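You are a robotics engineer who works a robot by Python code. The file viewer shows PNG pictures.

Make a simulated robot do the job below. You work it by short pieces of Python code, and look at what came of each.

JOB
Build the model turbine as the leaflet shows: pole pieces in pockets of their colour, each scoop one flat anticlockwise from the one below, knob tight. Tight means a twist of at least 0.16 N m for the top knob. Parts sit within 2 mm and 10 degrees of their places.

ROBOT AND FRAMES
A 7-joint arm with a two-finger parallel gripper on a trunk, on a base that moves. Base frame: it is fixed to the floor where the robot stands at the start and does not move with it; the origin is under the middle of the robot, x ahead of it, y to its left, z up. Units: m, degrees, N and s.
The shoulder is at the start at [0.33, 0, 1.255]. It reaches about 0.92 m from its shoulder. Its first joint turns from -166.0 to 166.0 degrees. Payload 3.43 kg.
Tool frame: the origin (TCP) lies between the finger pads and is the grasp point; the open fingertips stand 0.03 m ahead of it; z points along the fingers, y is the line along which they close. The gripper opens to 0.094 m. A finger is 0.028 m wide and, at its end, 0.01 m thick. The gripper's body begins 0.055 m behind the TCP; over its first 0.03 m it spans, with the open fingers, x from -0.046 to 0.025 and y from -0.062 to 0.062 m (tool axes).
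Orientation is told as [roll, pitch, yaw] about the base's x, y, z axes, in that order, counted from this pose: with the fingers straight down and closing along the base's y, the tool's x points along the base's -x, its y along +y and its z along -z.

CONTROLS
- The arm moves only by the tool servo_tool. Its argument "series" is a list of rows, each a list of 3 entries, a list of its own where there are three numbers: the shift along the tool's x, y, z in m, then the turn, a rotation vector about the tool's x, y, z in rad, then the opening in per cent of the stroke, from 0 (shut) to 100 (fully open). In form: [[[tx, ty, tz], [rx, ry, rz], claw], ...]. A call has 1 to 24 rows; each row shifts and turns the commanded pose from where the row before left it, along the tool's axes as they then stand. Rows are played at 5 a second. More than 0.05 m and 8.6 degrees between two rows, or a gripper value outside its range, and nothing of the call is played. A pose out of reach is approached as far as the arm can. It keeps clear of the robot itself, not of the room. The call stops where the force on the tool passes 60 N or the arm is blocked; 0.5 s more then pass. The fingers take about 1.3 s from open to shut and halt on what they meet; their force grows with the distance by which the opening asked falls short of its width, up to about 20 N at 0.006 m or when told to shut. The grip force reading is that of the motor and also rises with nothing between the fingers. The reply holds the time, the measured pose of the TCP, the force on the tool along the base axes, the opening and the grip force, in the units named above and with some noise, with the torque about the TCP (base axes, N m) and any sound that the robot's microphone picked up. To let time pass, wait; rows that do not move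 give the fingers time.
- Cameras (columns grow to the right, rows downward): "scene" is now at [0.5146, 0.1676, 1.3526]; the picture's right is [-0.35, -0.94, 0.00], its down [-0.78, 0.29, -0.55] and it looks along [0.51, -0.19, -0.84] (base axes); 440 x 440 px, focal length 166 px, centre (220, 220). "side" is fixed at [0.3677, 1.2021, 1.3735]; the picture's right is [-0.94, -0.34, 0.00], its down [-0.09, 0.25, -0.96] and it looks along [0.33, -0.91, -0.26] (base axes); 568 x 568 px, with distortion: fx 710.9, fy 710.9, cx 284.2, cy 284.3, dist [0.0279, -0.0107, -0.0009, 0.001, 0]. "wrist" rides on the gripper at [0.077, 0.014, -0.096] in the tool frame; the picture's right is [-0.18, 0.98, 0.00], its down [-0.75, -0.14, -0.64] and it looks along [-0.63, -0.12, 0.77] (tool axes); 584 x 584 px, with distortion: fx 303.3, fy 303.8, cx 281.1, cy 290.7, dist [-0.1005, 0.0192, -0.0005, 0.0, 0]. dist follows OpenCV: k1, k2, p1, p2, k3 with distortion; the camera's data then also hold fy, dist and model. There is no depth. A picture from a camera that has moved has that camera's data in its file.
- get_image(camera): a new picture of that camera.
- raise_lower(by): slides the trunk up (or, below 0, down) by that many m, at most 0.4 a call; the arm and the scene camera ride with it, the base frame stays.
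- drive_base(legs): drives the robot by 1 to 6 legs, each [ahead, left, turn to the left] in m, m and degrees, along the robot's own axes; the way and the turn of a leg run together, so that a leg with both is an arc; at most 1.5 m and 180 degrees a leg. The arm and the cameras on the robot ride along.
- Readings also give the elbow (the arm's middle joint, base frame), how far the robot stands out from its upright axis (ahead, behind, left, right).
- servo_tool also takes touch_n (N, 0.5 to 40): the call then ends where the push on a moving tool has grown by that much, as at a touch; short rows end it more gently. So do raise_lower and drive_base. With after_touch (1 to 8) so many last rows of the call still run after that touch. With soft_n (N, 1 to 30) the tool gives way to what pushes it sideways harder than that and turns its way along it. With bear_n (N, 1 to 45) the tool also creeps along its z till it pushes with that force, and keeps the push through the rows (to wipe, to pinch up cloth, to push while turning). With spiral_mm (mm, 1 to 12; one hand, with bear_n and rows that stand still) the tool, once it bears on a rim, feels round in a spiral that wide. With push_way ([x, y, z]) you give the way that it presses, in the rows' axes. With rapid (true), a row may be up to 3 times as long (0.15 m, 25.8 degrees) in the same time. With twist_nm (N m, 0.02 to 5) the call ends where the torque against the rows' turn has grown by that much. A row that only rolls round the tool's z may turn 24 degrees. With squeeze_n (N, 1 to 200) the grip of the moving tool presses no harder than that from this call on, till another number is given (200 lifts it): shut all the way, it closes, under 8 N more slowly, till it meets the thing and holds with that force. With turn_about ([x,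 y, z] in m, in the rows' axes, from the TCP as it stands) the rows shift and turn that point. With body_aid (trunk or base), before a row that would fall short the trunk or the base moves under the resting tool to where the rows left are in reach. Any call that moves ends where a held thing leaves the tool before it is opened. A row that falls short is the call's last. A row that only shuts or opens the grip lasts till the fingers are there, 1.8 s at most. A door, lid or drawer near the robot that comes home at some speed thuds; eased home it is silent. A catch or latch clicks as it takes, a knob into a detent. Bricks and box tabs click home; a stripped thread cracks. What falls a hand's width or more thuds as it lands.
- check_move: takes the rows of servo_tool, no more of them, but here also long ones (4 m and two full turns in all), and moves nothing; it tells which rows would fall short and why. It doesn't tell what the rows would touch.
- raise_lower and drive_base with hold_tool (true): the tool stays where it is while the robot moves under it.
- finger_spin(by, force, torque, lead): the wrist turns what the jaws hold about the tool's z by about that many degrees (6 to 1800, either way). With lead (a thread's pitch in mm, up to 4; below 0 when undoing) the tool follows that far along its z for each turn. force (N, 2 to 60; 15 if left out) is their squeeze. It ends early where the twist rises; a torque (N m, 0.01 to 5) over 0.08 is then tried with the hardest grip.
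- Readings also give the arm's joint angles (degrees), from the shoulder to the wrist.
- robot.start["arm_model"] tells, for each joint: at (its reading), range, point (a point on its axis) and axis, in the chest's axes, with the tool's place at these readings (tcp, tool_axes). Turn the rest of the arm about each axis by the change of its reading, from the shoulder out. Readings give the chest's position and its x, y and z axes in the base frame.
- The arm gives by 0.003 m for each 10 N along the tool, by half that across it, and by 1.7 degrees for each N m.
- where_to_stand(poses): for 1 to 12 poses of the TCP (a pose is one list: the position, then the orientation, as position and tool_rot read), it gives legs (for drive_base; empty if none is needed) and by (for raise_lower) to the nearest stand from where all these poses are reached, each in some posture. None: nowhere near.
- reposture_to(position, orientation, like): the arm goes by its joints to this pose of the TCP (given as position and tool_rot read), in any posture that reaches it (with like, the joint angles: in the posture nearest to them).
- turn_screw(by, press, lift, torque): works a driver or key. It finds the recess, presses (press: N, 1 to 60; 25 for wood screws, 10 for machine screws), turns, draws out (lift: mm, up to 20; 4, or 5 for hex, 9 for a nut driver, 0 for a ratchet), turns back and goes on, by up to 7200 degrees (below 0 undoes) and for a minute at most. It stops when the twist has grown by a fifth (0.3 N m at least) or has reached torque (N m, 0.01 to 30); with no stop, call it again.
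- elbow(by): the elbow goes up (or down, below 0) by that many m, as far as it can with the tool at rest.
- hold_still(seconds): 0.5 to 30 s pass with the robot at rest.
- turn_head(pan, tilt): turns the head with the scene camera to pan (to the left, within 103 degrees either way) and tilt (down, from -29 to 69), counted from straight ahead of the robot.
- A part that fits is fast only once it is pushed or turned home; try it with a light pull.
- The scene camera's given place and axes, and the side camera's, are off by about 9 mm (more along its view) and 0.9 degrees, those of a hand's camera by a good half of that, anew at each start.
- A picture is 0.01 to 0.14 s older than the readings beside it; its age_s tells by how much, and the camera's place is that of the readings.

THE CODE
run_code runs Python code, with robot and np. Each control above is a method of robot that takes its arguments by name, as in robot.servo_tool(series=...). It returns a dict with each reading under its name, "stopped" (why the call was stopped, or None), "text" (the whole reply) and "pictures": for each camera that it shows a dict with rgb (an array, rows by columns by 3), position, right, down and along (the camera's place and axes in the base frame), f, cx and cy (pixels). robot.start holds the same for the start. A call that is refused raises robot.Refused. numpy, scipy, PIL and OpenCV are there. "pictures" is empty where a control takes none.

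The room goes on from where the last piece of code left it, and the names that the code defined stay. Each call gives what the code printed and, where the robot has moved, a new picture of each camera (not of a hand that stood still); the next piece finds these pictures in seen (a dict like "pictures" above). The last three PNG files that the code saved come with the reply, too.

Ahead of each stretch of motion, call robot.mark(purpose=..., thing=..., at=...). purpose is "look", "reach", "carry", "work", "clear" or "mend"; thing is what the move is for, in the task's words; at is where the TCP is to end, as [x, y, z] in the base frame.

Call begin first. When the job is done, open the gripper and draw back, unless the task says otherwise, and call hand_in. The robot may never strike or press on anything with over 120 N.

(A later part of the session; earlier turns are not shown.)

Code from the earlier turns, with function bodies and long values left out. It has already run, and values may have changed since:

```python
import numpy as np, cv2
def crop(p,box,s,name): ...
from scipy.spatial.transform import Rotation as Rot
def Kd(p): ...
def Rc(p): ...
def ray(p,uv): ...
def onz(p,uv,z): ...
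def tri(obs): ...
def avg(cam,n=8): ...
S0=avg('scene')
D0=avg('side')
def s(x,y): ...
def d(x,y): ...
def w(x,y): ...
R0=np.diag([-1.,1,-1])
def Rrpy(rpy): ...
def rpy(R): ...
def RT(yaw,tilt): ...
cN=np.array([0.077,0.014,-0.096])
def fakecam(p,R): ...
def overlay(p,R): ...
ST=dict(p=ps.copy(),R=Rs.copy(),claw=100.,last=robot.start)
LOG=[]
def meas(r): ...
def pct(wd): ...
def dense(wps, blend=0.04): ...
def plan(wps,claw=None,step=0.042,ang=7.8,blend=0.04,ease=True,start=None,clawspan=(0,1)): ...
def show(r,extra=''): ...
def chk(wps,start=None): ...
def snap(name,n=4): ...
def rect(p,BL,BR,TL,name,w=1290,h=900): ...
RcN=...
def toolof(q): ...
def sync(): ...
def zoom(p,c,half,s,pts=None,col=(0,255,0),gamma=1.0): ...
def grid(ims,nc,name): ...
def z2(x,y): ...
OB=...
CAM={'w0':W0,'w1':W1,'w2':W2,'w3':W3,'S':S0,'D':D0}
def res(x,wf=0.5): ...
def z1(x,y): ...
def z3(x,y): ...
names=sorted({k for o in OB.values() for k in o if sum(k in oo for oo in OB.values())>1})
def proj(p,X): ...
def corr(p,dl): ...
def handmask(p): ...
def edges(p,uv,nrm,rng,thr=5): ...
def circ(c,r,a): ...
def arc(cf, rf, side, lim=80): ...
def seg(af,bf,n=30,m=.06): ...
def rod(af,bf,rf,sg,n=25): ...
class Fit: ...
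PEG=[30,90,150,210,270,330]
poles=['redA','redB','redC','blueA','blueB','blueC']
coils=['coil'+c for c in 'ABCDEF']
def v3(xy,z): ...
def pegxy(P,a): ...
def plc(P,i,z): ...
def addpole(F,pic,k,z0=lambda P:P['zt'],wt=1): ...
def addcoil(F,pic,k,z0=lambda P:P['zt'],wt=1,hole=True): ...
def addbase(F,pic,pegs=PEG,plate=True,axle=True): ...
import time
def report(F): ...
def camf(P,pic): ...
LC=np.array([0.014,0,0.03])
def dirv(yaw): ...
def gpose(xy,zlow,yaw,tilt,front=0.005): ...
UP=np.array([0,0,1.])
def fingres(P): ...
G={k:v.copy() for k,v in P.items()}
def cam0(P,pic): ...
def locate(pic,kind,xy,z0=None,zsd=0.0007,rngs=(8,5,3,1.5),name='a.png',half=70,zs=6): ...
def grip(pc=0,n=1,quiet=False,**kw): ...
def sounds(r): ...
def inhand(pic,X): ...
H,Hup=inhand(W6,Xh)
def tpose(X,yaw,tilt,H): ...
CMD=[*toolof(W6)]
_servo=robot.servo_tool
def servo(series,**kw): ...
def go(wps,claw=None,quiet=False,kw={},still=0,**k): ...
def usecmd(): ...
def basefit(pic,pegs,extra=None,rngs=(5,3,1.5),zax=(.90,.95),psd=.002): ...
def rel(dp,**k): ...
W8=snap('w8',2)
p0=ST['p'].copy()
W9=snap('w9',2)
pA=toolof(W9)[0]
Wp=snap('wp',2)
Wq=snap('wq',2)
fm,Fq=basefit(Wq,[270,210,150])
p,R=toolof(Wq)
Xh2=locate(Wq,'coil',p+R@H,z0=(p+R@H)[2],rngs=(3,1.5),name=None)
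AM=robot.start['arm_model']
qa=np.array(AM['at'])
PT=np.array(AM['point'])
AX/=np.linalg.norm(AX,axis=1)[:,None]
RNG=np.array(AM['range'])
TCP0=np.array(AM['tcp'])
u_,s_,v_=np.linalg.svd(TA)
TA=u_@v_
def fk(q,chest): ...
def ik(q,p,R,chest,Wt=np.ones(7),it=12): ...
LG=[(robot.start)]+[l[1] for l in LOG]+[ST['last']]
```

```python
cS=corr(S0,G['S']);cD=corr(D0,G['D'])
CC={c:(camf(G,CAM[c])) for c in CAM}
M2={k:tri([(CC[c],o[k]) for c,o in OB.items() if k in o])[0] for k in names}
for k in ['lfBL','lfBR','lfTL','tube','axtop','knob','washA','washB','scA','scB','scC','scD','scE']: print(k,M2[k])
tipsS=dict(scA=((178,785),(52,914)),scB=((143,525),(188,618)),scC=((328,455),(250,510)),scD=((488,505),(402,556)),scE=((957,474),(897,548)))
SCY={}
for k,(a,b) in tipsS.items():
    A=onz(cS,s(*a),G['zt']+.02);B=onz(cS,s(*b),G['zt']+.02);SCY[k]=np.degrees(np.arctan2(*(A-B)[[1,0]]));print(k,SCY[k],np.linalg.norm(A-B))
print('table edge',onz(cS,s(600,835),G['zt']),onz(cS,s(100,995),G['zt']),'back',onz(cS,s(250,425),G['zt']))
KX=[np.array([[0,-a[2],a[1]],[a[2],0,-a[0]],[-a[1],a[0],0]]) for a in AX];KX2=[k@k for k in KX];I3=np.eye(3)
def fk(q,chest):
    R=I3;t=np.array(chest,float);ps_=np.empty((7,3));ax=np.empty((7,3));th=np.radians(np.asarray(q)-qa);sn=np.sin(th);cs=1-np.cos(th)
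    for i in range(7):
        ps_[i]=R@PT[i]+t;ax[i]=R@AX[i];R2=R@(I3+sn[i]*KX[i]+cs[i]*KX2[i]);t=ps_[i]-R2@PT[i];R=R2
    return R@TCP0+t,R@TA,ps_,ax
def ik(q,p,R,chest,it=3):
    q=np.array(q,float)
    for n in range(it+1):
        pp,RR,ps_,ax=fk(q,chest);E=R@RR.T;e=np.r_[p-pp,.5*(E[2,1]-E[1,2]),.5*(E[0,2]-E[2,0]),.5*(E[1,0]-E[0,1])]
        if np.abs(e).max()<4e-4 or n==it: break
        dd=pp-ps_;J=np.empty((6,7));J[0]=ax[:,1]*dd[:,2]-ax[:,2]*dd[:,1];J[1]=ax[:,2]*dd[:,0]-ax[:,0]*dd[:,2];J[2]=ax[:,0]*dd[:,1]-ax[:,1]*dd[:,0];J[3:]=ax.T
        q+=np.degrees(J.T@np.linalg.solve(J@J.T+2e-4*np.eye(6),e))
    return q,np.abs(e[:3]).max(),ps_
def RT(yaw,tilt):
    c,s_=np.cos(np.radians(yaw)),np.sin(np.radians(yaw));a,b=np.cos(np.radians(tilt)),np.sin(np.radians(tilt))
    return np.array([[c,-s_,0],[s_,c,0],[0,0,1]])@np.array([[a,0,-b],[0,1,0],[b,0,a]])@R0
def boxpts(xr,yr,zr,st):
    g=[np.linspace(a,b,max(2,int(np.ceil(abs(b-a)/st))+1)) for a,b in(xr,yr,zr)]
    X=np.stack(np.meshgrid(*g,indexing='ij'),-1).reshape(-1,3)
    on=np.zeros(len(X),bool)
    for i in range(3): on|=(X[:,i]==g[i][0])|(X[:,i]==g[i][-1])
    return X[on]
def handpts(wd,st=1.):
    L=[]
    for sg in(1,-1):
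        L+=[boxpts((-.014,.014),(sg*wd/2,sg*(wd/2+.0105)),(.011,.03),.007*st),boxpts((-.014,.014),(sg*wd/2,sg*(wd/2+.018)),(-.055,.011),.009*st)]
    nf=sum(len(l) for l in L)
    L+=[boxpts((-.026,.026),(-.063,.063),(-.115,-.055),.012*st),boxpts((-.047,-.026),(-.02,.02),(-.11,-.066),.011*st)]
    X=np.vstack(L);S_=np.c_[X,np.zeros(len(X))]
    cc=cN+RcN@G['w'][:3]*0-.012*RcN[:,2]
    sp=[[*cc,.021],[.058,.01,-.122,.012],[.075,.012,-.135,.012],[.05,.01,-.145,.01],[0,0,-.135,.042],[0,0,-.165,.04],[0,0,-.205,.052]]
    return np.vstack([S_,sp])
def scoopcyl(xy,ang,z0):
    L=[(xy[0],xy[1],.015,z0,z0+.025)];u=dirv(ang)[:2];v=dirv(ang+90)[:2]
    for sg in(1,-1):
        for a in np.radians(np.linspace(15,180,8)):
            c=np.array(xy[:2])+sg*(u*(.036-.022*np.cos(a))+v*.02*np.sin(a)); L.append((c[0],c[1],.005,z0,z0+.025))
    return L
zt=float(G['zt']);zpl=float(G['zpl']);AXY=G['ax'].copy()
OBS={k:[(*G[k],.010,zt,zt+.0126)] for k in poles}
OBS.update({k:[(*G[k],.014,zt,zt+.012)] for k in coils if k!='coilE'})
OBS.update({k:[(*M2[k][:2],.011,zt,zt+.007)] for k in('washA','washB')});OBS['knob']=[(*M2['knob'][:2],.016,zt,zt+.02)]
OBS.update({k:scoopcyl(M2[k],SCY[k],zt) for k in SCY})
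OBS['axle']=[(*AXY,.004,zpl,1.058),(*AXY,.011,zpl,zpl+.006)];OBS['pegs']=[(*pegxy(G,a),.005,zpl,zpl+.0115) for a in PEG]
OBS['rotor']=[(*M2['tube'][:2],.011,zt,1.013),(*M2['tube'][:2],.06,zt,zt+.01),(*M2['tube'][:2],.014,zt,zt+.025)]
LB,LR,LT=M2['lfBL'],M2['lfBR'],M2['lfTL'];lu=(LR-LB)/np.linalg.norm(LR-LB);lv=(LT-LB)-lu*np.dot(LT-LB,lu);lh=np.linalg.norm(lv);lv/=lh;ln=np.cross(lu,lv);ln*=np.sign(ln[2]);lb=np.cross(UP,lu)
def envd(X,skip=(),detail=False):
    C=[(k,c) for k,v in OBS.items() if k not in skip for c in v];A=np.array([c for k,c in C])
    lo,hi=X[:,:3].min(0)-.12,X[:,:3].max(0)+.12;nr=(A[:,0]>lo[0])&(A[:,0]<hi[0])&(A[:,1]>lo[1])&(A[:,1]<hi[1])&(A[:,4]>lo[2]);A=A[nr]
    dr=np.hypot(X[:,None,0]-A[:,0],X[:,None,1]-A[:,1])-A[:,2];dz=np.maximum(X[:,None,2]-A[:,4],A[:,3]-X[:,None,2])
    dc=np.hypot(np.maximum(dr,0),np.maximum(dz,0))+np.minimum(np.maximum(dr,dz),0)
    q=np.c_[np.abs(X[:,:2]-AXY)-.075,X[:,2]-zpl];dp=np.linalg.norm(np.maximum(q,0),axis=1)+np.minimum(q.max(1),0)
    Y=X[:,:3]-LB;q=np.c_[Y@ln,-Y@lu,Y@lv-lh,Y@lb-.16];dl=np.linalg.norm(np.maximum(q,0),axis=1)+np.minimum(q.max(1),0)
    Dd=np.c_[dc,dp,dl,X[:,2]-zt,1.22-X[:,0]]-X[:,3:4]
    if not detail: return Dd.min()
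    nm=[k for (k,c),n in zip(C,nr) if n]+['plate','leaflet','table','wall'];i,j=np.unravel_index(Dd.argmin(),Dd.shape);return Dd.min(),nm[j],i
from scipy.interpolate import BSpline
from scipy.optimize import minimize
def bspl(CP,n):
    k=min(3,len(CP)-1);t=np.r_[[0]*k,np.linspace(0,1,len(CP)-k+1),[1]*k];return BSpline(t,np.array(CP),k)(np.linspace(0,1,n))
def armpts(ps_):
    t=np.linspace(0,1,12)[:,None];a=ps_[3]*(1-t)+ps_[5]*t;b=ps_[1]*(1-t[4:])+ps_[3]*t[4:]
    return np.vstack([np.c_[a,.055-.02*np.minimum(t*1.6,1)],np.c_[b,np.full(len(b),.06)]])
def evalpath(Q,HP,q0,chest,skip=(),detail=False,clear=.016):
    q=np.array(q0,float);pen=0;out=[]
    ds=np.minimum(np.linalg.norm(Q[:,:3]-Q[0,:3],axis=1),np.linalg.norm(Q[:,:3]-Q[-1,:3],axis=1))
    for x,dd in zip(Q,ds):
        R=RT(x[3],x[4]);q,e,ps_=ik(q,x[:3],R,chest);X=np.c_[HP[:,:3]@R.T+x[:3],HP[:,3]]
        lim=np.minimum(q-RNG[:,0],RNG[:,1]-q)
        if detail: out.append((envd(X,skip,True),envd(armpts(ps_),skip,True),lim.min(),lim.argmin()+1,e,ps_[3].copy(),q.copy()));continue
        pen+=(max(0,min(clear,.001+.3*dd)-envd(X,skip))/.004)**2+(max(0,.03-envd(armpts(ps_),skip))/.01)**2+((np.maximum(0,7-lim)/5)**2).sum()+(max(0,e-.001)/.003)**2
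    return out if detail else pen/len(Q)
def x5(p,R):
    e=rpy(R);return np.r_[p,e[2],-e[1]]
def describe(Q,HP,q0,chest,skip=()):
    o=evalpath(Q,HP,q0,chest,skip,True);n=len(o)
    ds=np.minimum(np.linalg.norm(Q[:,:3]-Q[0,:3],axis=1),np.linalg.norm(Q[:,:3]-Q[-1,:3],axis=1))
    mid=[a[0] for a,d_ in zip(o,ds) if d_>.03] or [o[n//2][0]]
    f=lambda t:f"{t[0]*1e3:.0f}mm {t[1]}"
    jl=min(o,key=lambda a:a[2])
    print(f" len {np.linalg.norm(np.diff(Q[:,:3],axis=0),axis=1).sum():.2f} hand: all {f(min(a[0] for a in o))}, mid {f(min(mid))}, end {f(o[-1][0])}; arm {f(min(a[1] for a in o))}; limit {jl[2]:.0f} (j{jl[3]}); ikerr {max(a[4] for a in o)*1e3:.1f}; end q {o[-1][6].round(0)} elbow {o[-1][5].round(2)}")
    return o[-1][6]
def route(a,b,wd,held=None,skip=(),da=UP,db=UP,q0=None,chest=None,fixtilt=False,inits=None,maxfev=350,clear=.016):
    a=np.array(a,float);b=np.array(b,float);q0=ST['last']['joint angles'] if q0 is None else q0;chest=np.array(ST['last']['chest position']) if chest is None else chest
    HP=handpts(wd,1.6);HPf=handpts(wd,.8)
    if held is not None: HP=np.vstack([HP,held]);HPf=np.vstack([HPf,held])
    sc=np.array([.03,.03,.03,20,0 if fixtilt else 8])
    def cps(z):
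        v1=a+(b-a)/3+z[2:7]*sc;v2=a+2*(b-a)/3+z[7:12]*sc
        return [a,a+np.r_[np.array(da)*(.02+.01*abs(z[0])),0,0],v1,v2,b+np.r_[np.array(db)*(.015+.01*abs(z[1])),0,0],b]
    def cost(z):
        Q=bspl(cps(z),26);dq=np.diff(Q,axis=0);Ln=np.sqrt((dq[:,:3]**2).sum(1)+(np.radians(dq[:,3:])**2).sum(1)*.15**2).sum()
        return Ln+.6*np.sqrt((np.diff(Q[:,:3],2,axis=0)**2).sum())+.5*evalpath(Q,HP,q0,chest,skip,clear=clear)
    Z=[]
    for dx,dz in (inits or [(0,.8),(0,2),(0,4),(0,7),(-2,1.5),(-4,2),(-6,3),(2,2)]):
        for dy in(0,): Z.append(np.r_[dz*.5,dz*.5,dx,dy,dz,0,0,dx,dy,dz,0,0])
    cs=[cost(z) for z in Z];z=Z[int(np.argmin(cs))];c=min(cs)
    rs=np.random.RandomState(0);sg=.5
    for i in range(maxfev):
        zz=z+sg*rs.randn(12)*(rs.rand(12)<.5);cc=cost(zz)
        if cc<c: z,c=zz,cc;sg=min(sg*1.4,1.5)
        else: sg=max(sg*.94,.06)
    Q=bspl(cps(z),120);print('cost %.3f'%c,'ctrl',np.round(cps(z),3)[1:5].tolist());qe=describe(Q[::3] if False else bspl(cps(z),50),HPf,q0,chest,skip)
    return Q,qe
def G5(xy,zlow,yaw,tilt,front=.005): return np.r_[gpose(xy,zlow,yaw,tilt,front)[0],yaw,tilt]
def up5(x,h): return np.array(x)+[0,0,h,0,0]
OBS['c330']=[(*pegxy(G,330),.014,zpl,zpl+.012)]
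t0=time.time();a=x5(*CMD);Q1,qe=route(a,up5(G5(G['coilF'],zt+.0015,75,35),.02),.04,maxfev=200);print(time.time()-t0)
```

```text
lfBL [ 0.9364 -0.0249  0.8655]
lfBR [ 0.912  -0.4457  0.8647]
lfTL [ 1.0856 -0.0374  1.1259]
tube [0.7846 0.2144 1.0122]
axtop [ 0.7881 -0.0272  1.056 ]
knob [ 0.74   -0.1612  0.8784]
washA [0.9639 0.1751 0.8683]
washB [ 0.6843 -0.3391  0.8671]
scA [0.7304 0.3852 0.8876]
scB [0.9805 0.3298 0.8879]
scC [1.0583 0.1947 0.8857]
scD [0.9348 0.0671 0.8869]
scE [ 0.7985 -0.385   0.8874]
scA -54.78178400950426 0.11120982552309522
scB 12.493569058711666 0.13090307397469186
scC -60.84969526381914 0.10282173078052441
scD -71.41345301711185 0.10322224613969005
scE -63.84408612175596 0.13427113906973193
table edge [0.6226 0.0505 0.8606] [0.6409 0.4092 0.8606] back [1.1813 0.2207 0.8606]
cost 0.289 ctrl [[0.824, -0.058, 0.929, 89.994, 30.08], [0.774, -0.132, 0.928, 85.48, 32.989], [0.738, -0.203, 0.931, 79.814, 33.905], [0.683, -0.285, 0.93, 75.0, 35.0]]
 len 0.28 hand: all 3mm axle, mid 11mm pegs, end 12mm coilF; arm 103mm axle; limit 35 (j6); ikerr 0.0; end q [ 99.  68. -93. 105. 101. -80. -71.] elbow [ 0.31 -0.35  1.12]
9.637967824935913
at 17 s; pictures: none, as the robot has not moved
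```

```python
G['rc']=G['rc']*1.011;G['hc']=G['hc']*1.011;G['tf']=G['tf']*1.011
def rows5(Q,claw=None,after=.025,step=.043,ang=7.8,slow_end=True,slow_start=True):
    Ps=Q[:,:3].copy();Rs_=[RT(x[3],x[4]) for x in Q]
    dc=[max(np.linalg.norm(Ps[i+1]-Ps[i])/step,np.degrees(Rot.from_matrix(Rs_[i].T@Rs_[i+1]).magnitude())/ang,1e-9) for i in range(len(Q)-1)]
    c=np.r_[0,np.cumsum(dc)];T=c[-1];e0=[.25,.6] if slow_start else [];e1=[.6,.25] if slow_end else []
    n=max(0,int(np.ceil(T-sum(e0)-sum(e1))));wg=np.array(e0+[1.]*n+e1);sv=np.cumsum(wg)/wg.sum()*T
    rows=[];p,R=CMD;c0=ST['claw'];cl=c0
    for sx in sv:
        x=np.array([np.interp(sx,c,Q[:,j]) for j in range(5)]);R2=RT(x[3],x[4])
        if claw is not None and np.linalg.norm(p-Ps[0])>=after: cl=claw
        rows.append([(R.T@(x[:3]-p)).tolist(),Rot.from_matrix(R.T@R2).as_rotvec().tolist(),float(cl)]);p,R=x[:3],R2
    if claw is not None: rows[-1][2]=float(claw)
    return rows
def run(rows,still=0,kw={},check=True,quiet=False):
    rows=rows+[[[0,0,0],[0,0,0],rows[-1][2]]]*still
    for ch in np.array_split(np.arange(len(rows)),int(np.ceil(len(rows)/24))):
        rr=[rows[i] for i in ch]
        if check:
            tx=robot.check_move(series=rr)['text']
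            if 'every row is in reach' not in tx: raise RuntimeError(tx)
        r=servo(rr,**kw)
        if r['stopped']: break
    ST['last']=r;ST['claw']=rows[-1][2]
    p,R=toolof(robot.get_image(camera='wrist')['pictures']['wrist'])
    if r['stopped']: CMD[:]=[p.copy(),R.copy()]
    usecmd()
    if not quiet: show(r);print('   to cmd',np.round((p-CMD[0])*1e3,1),np.round(np.degrees(Rot.from_matrix(R@CMD[1].T).as_rotvec()),2),'elbow',r['elbow'],sounds(r))
    return r
def here5(): return x5(*CMD)
def backdir(x): return -RT(x[3],x[4])[:,2]
robot.mark(purpose='clear',thing='coil',at=(CMD[0]+[0,-.01,.02]).tolist())
r=run([[(CMD[1].T@np.array([0,0,-.001])).tolist(),[0,0,0],0.],[[0,0,0],[0,0,0],pct(.033)]],check=False)
b=G5(G['coilF'],zt+.0015,75,35,.0045)
Q,qe=route(here5(),up5(b,.02),.034,da=backdir(here5()),maxfev=200)
robot.mark(purpose='reach',thing='coil',at=b[:3].tolist())
r=run(rows5(Q,pct(.044)))
Wn=snap('w');Xo=locate(Wn,'coil',G['coilF'])
```

```text
t=17.8 p=[0.8247, -0.0563, 0.9075] rot=[0.1, -30.0, 90.2] F=[-0.8, 0.0, -0.4] T=[0.02, 0.0, 0.01] w=0.0326 ff=0.1 q=[64.9, 67.9, -93.3, 103.8, 91.8, -73.7, -54.2] stop=None 
   to cmd [ 0.4  0.9 -0.7] [-0.07  0.12  0.35] elbow [0.5078, -0.2934, 1.1137] []
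cost 0.289 ctrl [[0.824, -0.073, 0.934, 89.994, 30.08], [0.779, -0.131, 0.934, 83.937, 29.808], [0.727, -0.218, 0.926, 78.262, 32.197], [0.683, -0.285, 0.93, 75.0, 35.0]]
 len 0.28 hand: all 3mm c330, mid 15mm pegs, end 10mm coilF; arm 103mm axle; limit 35 (j6); ikerr 0.0; end q [ 99.  68. -93. 105. 101. -80. -71.] elbow [ 0.31 -0.35  1.12]
t=20.0 p=[0.6856, -0.2859, 0.9156] rot=[0.3, -34.9, 75.3] F=[0.0, -0.5, 0.1] T=[-0.02, -0.04, 0.0] w=0.044 ff=0.1 q=[98.2, 68.6, -92.9, 104.4, 101.5, -80.6, -71.1] stop=None 
   to cmd [ 1.7 -1.6  0.7] [0.06 0.18 0.31] elbow [0.3184, -0.3467, 1.1164] []
coil at [ 0.6861 -0.2749  0.8592] shift mm [ 0.2  0.1 -1.4] rms 0.10 n 157
at 20 s; pictures: scene, wrist, side, a.png
```

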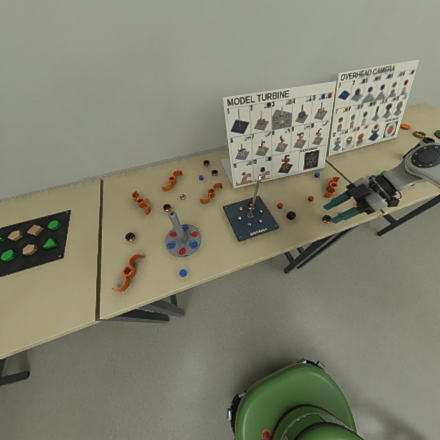

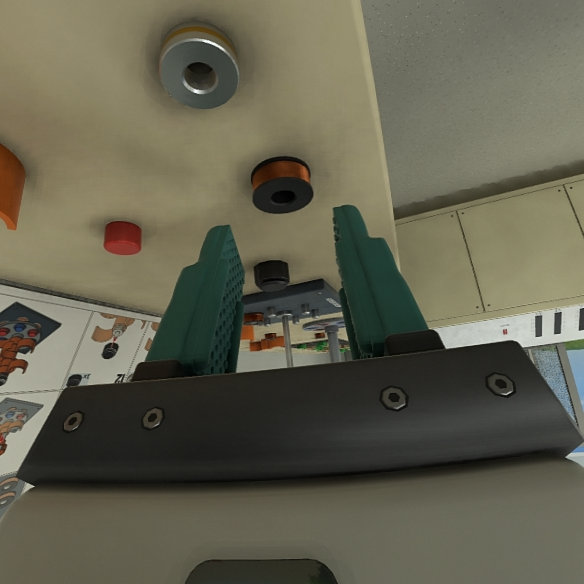

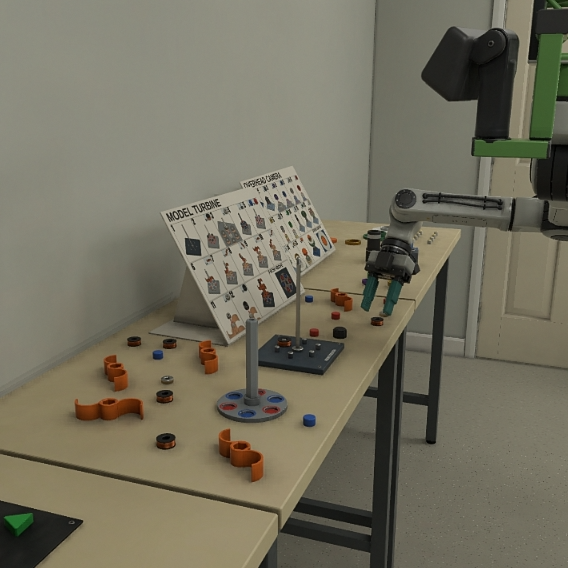

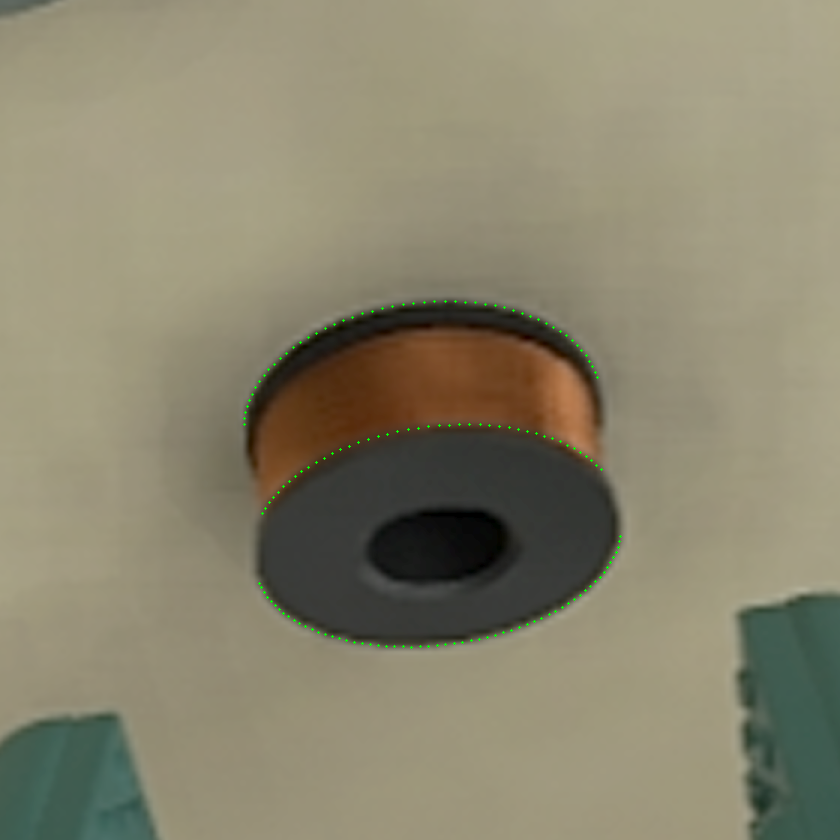

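```python
def line5(b,n=20):
    a=here5();return a+np.linspace(0,1,n)[:,None]*(np.array(b)-a)
def descend(b,pic,k=.3,touch=4,step=.008):
    err=toolof(pic)[0]-CMD[0];b=np.array(b,float);b[:3]-=k*err;a=here5()
    mid=b.copy();mid[2]=b[2]+.55*(a[2]-b[2])
    Q=bspl([a,mid,b],30)
    return run(rows5(Q,step=step,slow_start=False,slow_end=False),kw=dict(touch_n=touch),check=False)
def heldcyl(H,Hup,r_,h):
    e1=np.cross(Hup,[0,1,0]);e1/=np.linalg.norm(e1);e2=np.cross(Hup,e1);a=np.linspace(0,2*np.pi,12,endpoint=False)
    X=np.vstack([H+r_*(np.outer(np.cos(a),e1)+np.outer(np.sin(a),e2))+z*Hup for z in(0,h)]+[H[None]]);return np.c_[X,np.zeros(len(X))]
def pickup(kind,Xo,pic,yaw,tilt,front=.0045,h0=.0015,**kw):
    r=descend(G5(Xo,Xo[2]+h0,yaw,tilt,front),pic)
    if r['stopped']: raise RuntimeError('touch before grasp')
    r=grip(0,**kw);Wg=snap('w');X=locate(Wg,kind,Xo,z0=Xo[2],rngs=(5,3,1.5),name='b.png')
    H,Hup=inhand(Wg,X);R=toolof(Wg)[1];print('in hand',H,'front/height of low corner mm',np.round(((H-LC)@R.T)@np.array([dirv(yaw),-UP]).T*1e3,1))
    return H,Hup
def T5(X,yaw,tilt,H): return np.r_[tpose(X,yaw,tilt,H)[0],yaw,tilt]
def tilt_of(Hup): return float(np.degrees(np.arctan2(-Hup[0],-Hup[2])))
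def coilextra(done):
    def f(Fq):
        for a in done:
            Fq.P[f'c{a}']=pegxy(G,a)
    return f
def carrycoil(a,yaw,H,Hup,pegs,**k):
    b=T5(v3(pegxy(G,a),G['zpeg']+.004),yaw,tilt_of(Hup),H)
    Q,qe=route(here5(),b,.027,held=heldcyl(H,Hup,.014,.012),fixtilt=True,**k)
    robot.mark(purpose='carry',thing='coil',at=up5(b,-.0146)[:3].tolist())
    r=run(rows5(Q),still=1)
    return lookpeg(a,H,pegs)
def lookpeg(a,H,pegs):
    Wn=snap('w');fm,Fq=basefit(Wn,pegs);p,R=toolof(Wn)
    X=locate(Wn,'coil',p+R@H,z0=(p+R@H)[2],rngs=(3,1.5),name=None)
    dl=fm(v3(pegxy(G,a),G['zpl']))-X;print('seat-coil mm',dl*1e3)
    grid([zoom(Wn,(290,200),200,2,Fq.pts(Wn),gamma=.7)],1,'a.png');return dl,Wn
H,Hup=pickup('coil',Xo,Wn,75,35);OBS.pop('coilF')
dl,Wn=carrycoil(270,70,H,Hup,[210,150,90,30],maxfev=200)
```

```text
t=21.3 p=[0.6856, -0.2841, 0.8928] rot=[0.1, -34.8, 75.3] F=[-0.3, 0.0, -0.5] T=[-0.02, 0.0, 0.01] w=0.044 ff=0.1 q=[98.0, 66.7, -94.4, 103.1, 99.4, -79.7, -72.4] stop=None 
   to cmd [2.4 1.7 1.1] [-0.08  0.19  0.49] elbow [0.3221, -0.3432, 1.1055] []
t=22.3 p=[0.6871, -0.2836, 0.8946] rot=[0.3, -34.9, 75.3] F=[-0.5, 1.6, 1.4] T=[0.01, 0.03, 0.02] w=0.027 ff=20.0 q=[98.0, 66.8, -94.3, 103.1, 99.5, -79.8, -72.3] stop=None 
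coil at [ 0.6879 -0.2753  0.8596] shift mm [ 1.8 -0.4  0.4] rms 0.13 n 150
in hand [ 0.0126 -0.0001  0.0339] front/height of low corner mm [3.4 2.4]
cost 0.269 ctrl [[0.683, -0.284, 0.913, 75.0, 35.0], [0.737, -0.181, 0.937, 72.286, 34.972], [0.75, -0.146, 0.931, 70.781, 34.944], [0.785, -0.076, 0.936, 70.0, 34.915]]
 len 0.25 hand: all -3mm table, mid 15mm knob, end 3mm pegs; arm 130mm axle; limit 28 (j4); ikerr 0.1; end q [ 80.  63. -96. 118.  83. -68. -34.] elbow [ 0.43 -0.32  1.09]
t=24.5 p=[0.7852, -0.0766, 0.9216] rot=[0.0, -34.8, 70.5] F=[-0.6, 0.1, -0.4] T=[-0.01, -0.01, -0.02] w=0.027 ff=20.5 q=[79.4, 63.8, -96.2, 118.0, 83.1, -67.7, -34.7] stop=None 
   to cmd [-0.3  0.8  0.8] [-0.1  -0.04  0.43] elbow [0.4298, -0.3189, 1.0851] []
base fit e [-0.63 -0.48 -1.56 -0.13 -0.03 -0.02] rms 0.23 n 196
coil at [ 0.7877 -0.0674  0.8874] shift mm [-0.1 -0.3  0.1] rms 0.12 n 131
seat-coil mm [  0.5145   1.1551 -15.6885]
at 25 s; pictures: scene, wrist, side, b.png, a.png
```

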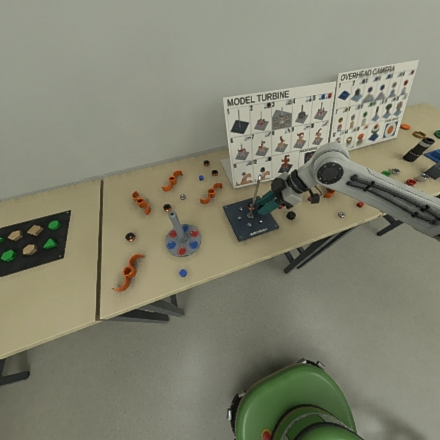

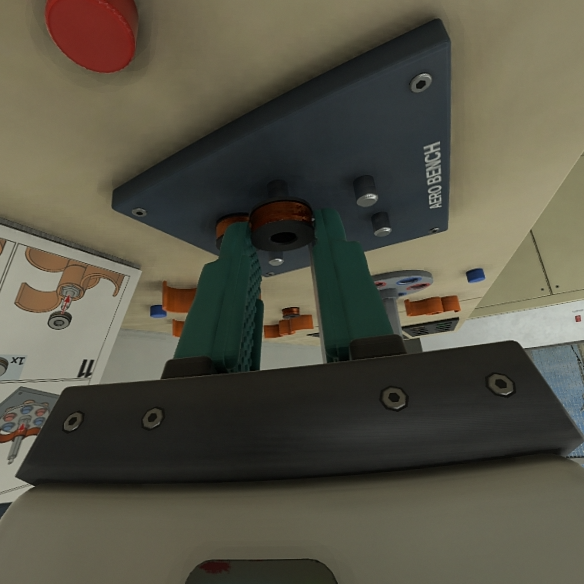

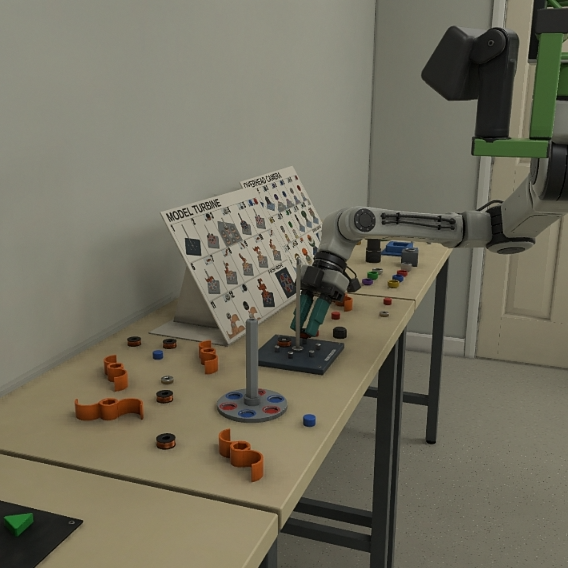

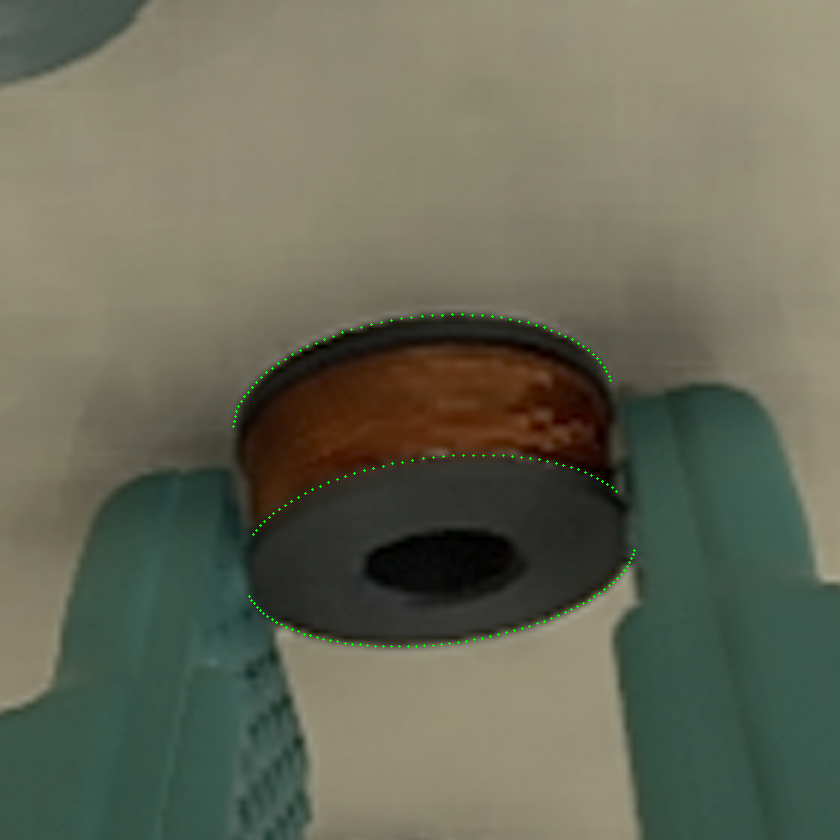

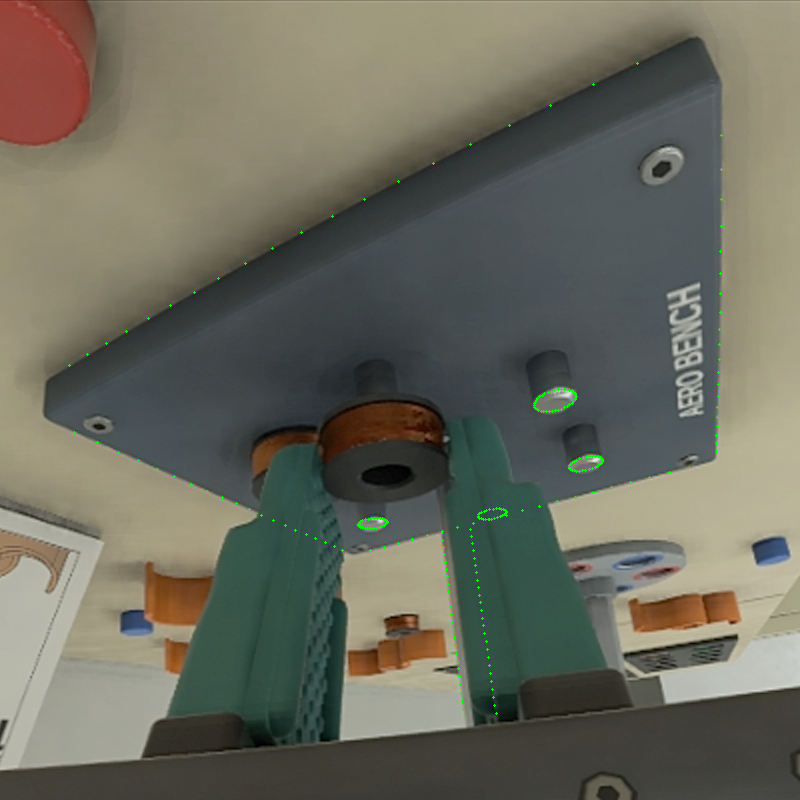

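```python
def insert(dl,first=.003,over=.001,touch=4,step=.004):
    a=here5();m=a+[dl[0],dl[1],-first,0,0];b=a+[dl[0],dl[1],dl[2]-over,0,0]
    Q=np.vstack([np.linspace(a,m,5),np.linspace(m,b,10)[1:]])
    return run(rows5(Q,step=step,slow_start=False,slow_end=False),kw=dict(touch_n=touch),check=False)
r=insert(dl)
dl,Wn=lookpeg(270,H,[210,150,30])
grid([zoom(Wn,(284,228),50,6,gamma=.6)],1,'b.png')
```

```text
t=25.8 p=[0.7852, -0.0749, 0.9155] rot=[0.0, -34.7, 70.5] F=[-0.2, -0.2, -0.4] T=[0.02, 0.01, 0.02] w=0.027 ff=19.6 q=[79.1, 63.2, -96.6, 117.6, 82.3, -67.5, -34.8] stop=stopped in row 4: the force on the tool changed by as much as was asked; the commanded pose now lies on the row's line, as far along as the tool got 
   to cmd [0. 0. 0.] [0. 0. 0.] elbow [0.4264, -0.3188, 1.084] ["stopped in row 4: the force on the tool changed by as much as was asked; the commanded pose now lies on the row's line, as far along as the tool got"]
base fit e [ 0.43 -0.69  1.23 -0.23 -0.02 -0.12] rms 0.24 n 192
coil at [ 0.7882 -0.0676  0.882 ] shift mm [ 0.  -0.1  0. ] rms 0.13 n 130
seat-coil mm [-0.3074 -1.5819 -9.7058]
at 26 s; pictures: scene, wrist, side, a.png, b.png
```

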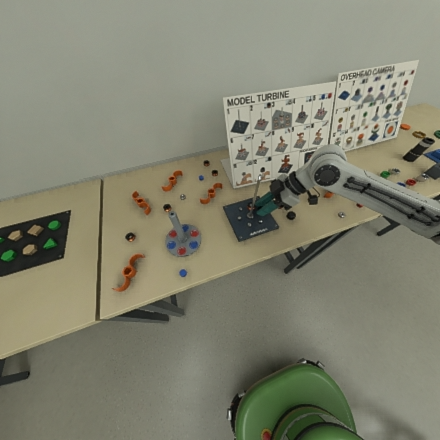

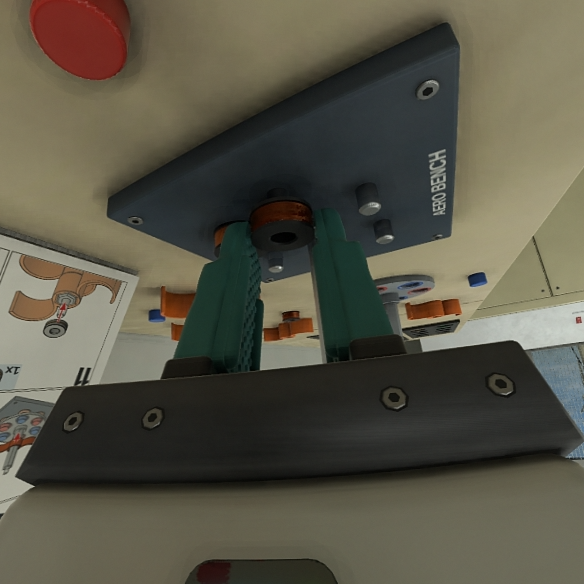

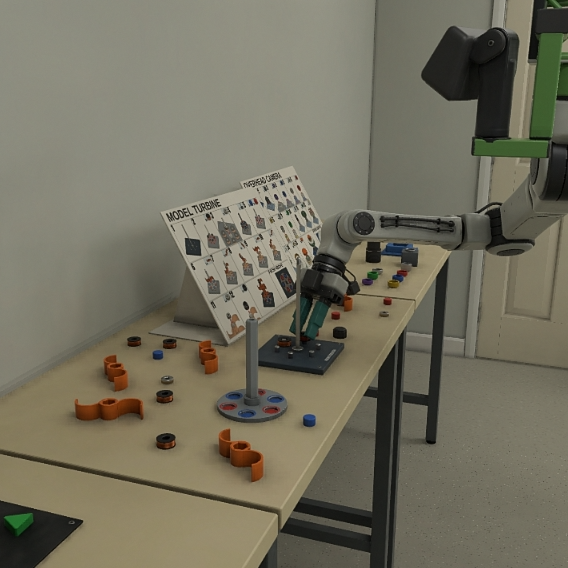

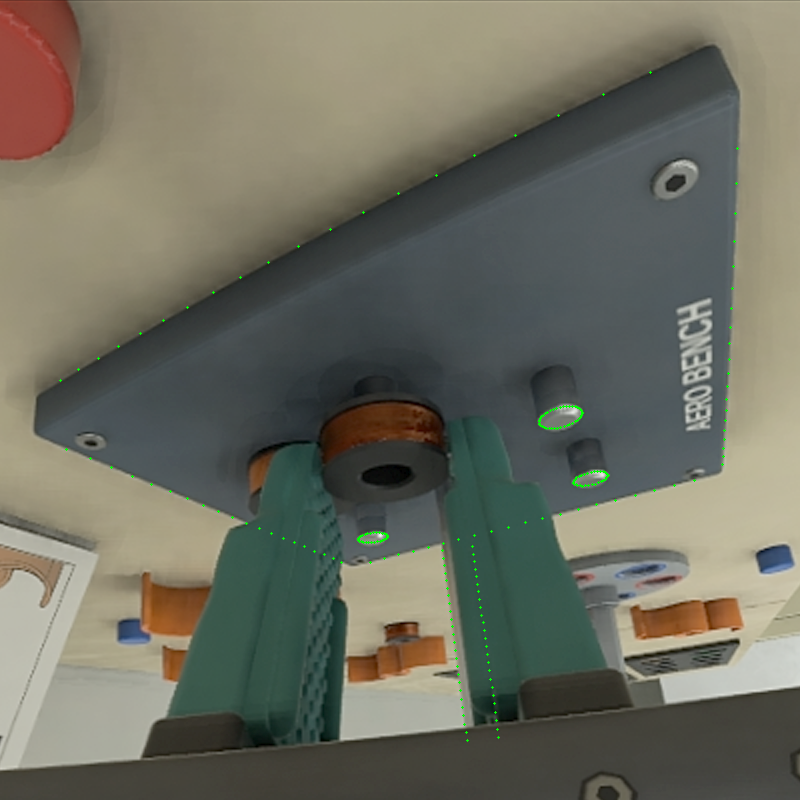

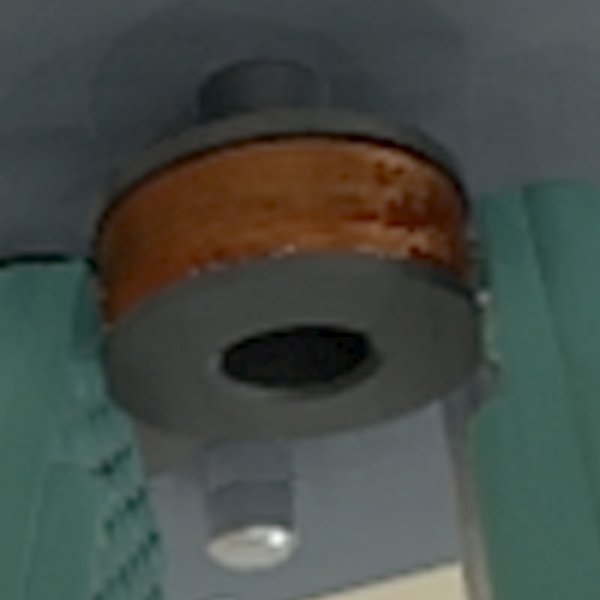

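```python
def servo(series,**kw):
    r=_servo(series=series,**kw);n=len(series);part=None
    if r['stopped']:
        import re;m=re.search(r'row (\d+)',r['stopped']);n=int(m.group(1)) if m else n
    path=[(CMD[0].copy(),CMD[1].copy())]
    for t,rv,c in series[:n]:
        p,R=path[-1];path.append((p+R@np.array(t),R@Rot.from_rotvec(rv).as_matrix()))
    CMD[:]=list(path[-1])
    if r['stopped']:
        pa=(toolof(robot.get_image(camera='wrist')['pictures']['wrist'])[0]+np.array(r['position']))/2
        if "row's line" in r['stopped'] and np.linalg.norm(path[-1][0]-path[-2][0])>1e-5:
            u=path[-1][0]-path[-2][0];u/=np.linalg.norm(u);CMD[0]=path[-1][0]+u*np.dot(pa-path[-1][0],u)
        else: CMD[:]=[pa,meas(r)[1]]
    return r
def run(rows,still=0,kw={},check=True,quiet=False):
    rows=rows+[[[0,0,0],[0,0,0],rows[-1][2]]]*still
    for ch in np.array_split(np.arange(len(rows)),int(np.ceil(len(rows)/24))):
        rr=[rows[i] for i in ch]
        if check:
            tx=robot.check_move(series=rr)['text']
            if 'every row is in reach' not in tx: raise RuntimeError(tx)
        r=servo(rr,**kw)
        if r['stopped']: break
    ST['last']=r;ST['claw']=rows[-1][2]
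    p,R=toolof(robot.get_image(camera='wrist')['pictures']['wrist']);usecmd()
    if not quiet: show(r);print('   cam-cmd',np.round((p-CMD[0])*1e3,1),np.round(np.degrees(Rot.from_matrix(R@CMD[1].T).as_rotvec()),2),'read-cmd',np.round((r['position']-CMD[0])*1e3,1),'elbow',r['elbow'],[s_ for s_ in sounds(r) if not s_.startswith('stopped')])
    return r
r=insert(dl*[.8,.8,1],first=.0005,touch=8)
dl,Wn=lookpeg(270,H,[210,150,30])
grid([zoom(Wn,(284,228),50,6,gamma=.6)],1,'b.png')
```

```text
t=26.7 p=[0.7861, -0.0753, 0.9056] rot=[-0.1, -34.8, 70.5] F=[0.5, -1.6, 5.5] T=[0.02, 0.0, -0.01] w=0.027 ff=20.2 q=[79.3, 62.3, -97.4, 116.7, 81.6, -67.0, -35.8] stop=None 
   cam-cmd [0.6 0.8 0.5] [ 0.12 -0.05  0.03] read-cmd [ 1.2  1.9 -0.7] elbow [0.4246, -0.3141, 1.0771] []
base fit e [ 0.4  -0.31  0.39 -0.17 -0.01 -0.06] rms 0.26 n 189
coil at [ 0.7883 -0.0684  0.8721] shift mm [-0.3 -0.5  0.3] rms 0.15 n 146
seat-coil mm [-0.0948  0.0044 -0.2865]
at 27 s; pictures: scene, wrist, side, a.png, b.png
```

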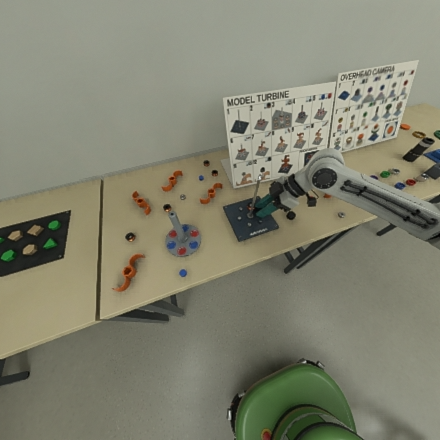

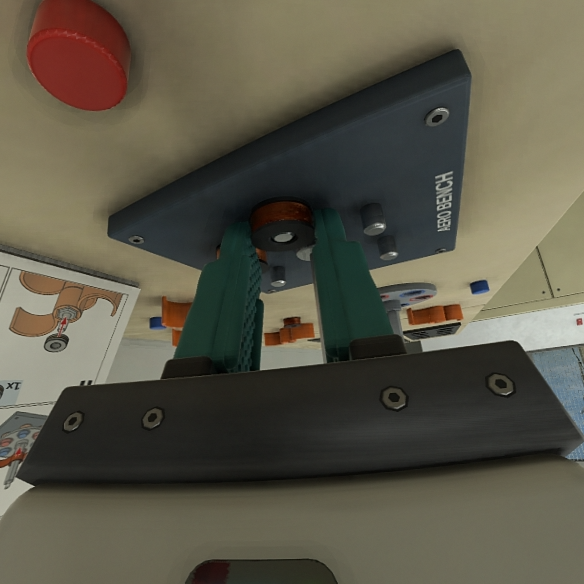

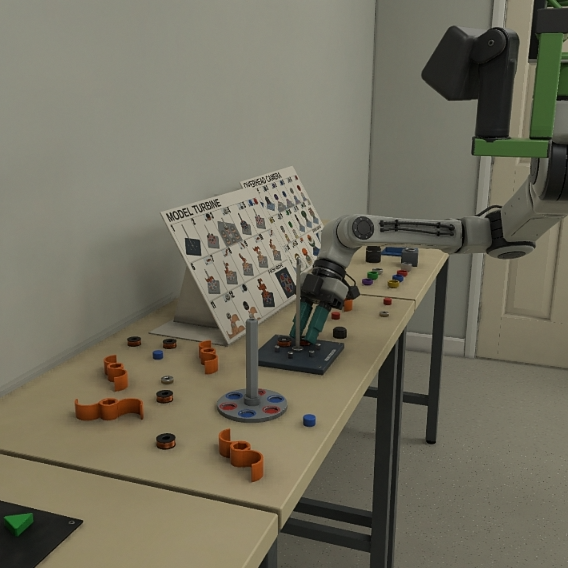

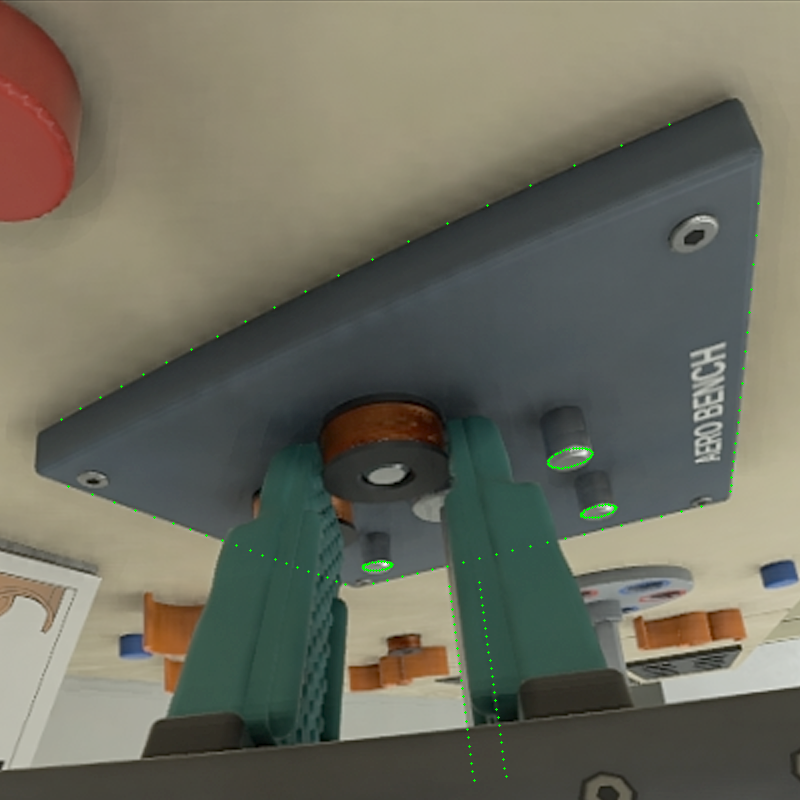

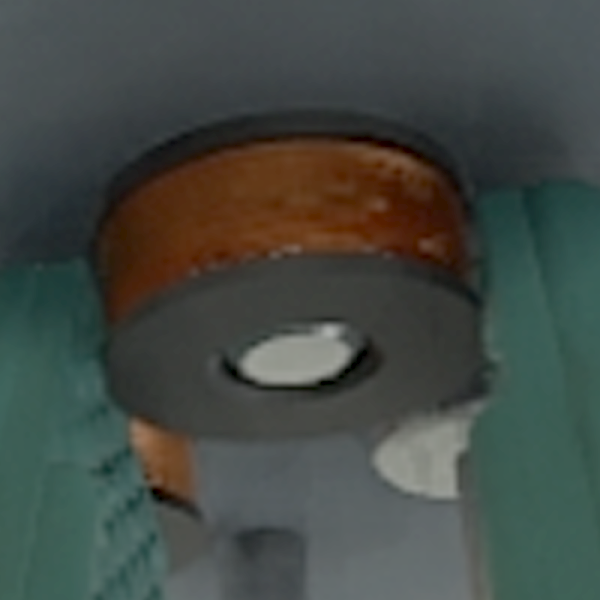

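```python
def release(thing,wd,lift=.0005):
    robot.mark(purpose='clear',thing=thing,at=(CMD[0]+backdir(here5())*.02).tolist())
    return run([[(CMD[1].T@np.array([0,0,lift])).tolist(),[0,0,0],ST['claw']],[[0,0,0],[0,0,0],pct(wd)]] if lift else [[[0,0,0],[0,0,0],pct(wd)]],check=False)
r=release('coil',.033,0);OBS['c270']=[(*pegxy(G,270),.014,zpl,zpl+.012)]
def nullmove(q,dz,chest):
    q=np.array(q,float);p,R,ps_,ax=fk(q,chest);z0=ps_[3,2]
    for i in range(200):
        _,_,ps_,ax=fk(q,chest)
        if abs(ps_[3,2]-z0)>=abs(dz): break
        J=np.r_[np.cross(ax,p-ps_).T,ax.T];n=np.linalg.svd(J)[2][-1]
        if (fk(q+n,chest)[2][3,2]-ps_[3,2])*dz<0: n=-n
        q=ik(q+n,p,R,chest)[0]
    return q
ch=np.array(ST['last']['chest position']);qn=np.array(ST['last']['joint angles'])
def simq(q,wps,chest):
    p,R,_,_=fk(q,chest);a=x5(p,R)
    for b in wps:
        for t in np.linspace(0,1,25)[1:]: x=a+(b-a)*t;q,e,ps_=ik(q,x[:3],RT(x[3],x[4]),chest)
        a=b
    return q,e,ps_
via=np.array([.72,-.03,.97,0,25.])
for dz in(0,.08,.16):
    q0=nullmove(qn,dz,ch);qv=simq(q0,[via],ch)[0];print('dz',dz,q0.round(),'via',qv.round())
    for nm,x in dict(D=G5(G['coilD'],zt,-45,35),C=G5(G['coilC'],zt,-15,35),p30=G5(pegxy(G,30),zpl,-90,35),p90=G5(pegxy(G,90),zpl,-70,35),p150=G5(pegxy(G,150),zpl,-10,35),p210=G5(pegxy(G,210),zpl,30,38),A=G5(G['coilA'],zt,0,35),B=G5(G['coilB'],zt,-45,35)).items():
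        q,e,ps_=simq(qv,[x],ch);HP=handpts(.04);R=RT(x[3],x[4]);dh=envd(np.c_[HP[:,:3]@R.T+x[:3],HP[:,3]][HP[:,2]<-.02],detail=True);da_=envd(armpts(ps_),detail=True)
        print('  ',nm,q.round(),'e %.1f'%(e*1e3),'elbow',ps_[3].round(2),'arm %.0f %s'%(da_[0]*1e3,da_[1]),'hand %.0f %s'%(dh[0]*1e3,dh[1]))
```

```text
t=27.9 p=[0.7864, -0.0754, 0.9052] rot=[0.1, -34.8, 70.4] F=[0.3, 0.3, -0.2] T=[0.01, 0.01, -0.01] w=0.0331 ff=0.1 q=[79.2, 62.3, -97.4, 116.6, 81.7, -67.1, -35.8] stop=None 
   cam-cmd [0.9 0.8 0.1] [0.13 0.1  0.07] read-cmd [ 1.5  1.8 -1.1] elbow [0.4281, -0.3122, 1.0803] ['mean force: [0.04, -0.05, 0.62]']
dz 0 [ 79.  62. -97. 117.  82. -67. -36.] via [  77.   49. -103.  145.   32. -104.   57.]
   D [ 15.  61. -79.  59.  24. -83.  91.] e 0.0 elbow [ 0.66 -0.05  1.08] arm -4 axle hand 14 leaflet
   C [ 11.  66. -80.  42.  37. -57.  58.] e 0.1 elbow [ 0.67 -0.03  1.11] arm -0 axle hand 7 leaflet
   p30 [  27.   40.  -72.   96.   12. -132.  129.] e 0.4 elbow [ 0.57 -0.08  0.98] arm 56 axle hand 28 axle
   p90 [  36.   36.  -85.  110.    5. -129.  115.] e 0.2 elbow [ 0.53 -0.1   0.96] arm 37 table hand 38 rotor
   p150 [  78.   42. -119.  135.    5.  -94.   65.] e 0.0 elbow [ 0.41 -0.22  0.97] arm 46 table hand 43 plate
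   p210 [  94.   54. -117.  136.   36.  -64.   18.] e 0.0 elbow [ 0.34 -0.29  1.02] arm 101 table hand 41 plate
   A [ -3.  53. -85.  86.  18. -90.  87.] e 0.0 elbow [0.63 0.05 1.04] arm 64 rotor hand 24 scA
   B [  -4.   57.  -77.   68.   22. -102.  110.] e 0.0 elbow [0.64 0.06 1.06] arm 14 rotor hand 19 scB
dz 0.08 [  76.   77. -108.  117.   89.  -50.  -34.] via [  75.   64. -109.  146.   37.  -93.   69.]
   D [ 17.  65. -88.  60.  32. -81.  96.] e 0.0 elbow [ 0.66 -0.06  1.1 ] arm -5 axle hand 14 leaflet
   C [ 13.  69. -90.  44.  43. -55.  62.] e 0.1 elbow [ 0.68 -0.04  1.12] arm 3 axle hand 7 leaflet
   p30 [  31.   47.  -81.   98.   24. -131.  138.] e 0.0 elbow [ 0.58 -0.11  1.  ] arm 44 axle hand 28 axle
   p90 [  39.   45.  -93.  113.   18. -128.  126.] e 0.3 elbow [ 0.55 -0.13  0.99] arm 63 rotor hand 38 rotor
   p150 [  72.   55. -122.  136.    9.  -91.   79.] e 0.0 elbow [ 0.45 -0.27  1.02] arm 103 table hand 43 plate
   p210 [  89.   67. -122.  135.   32.  -52.   32.] e 0.1 elbow [ 0.37 -0.33  1.09] arm 170 table hand 41 plate
   A [ -2.  59. -93.  88.  24. -88.  93.] e 0.0 elbow [0.65 0.05 1.06] arm 61 rotor hand 24 scA
   B [  -2.   61.  -85.   70.   30. -100.  115.] e 0.0 elbow [0.65 0.05 1.08] arm 20 rotor hand 19 scB
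dz 0.16 [  70.   90. -117.  117.   99.  -35.  -36.] via [  73.   76. -113.  146.   38.  -84.   78.]
   D [ 18.  69. -97.  62.  39. -79. 100.] e 0.0 elbow [ 0.67 -0.07  1.12] arm 2 axle hand 14 leaflet
   C [ 13.  72. -98.  45.  49. -52.  66.] e 0.1 elbow [ 0.68 -0.04  1.13] arm 10 axle hand 7 leaflet
   p30 [  34.   54.  -90.  100.   37. -127.  148.] e 0.0 elbow [ 0.6  -0.13  1.04] arm 32 axle hand 28 axle
   p90 [  40.   53. -100.  115.   30. -125.  137.] e 0.0 elbow [ 0.58 -0.16  1.03] arm 63 rotor hand 38 rotor
   p150 [  68.   64. -125.  137.   12.  -87.   90.] e 0.0 elbow [ 0.48 -0.29  1.07] arm 154 table hand 43 plate
   p210 [  84.   76. -127.  134.   27.  -44.   44.] e 0.1 elbow [ 0.4  -0.35  1.14] arm 170 table hand 41 plate
   A [  -1.   65. -100.   89.   30.  -85.   99.] e 0.0 elbow [0.66 0.05 1.09] arm 62 rotor hand 24 scA
   B [ -1.  66. -93.  71.  37. -98. 120.] e 0.0 elbow [0.67 0.04 1.1 ] arm 28 rotor hand 19 scB
at 28 s; pictures: scene, wrist, side
```

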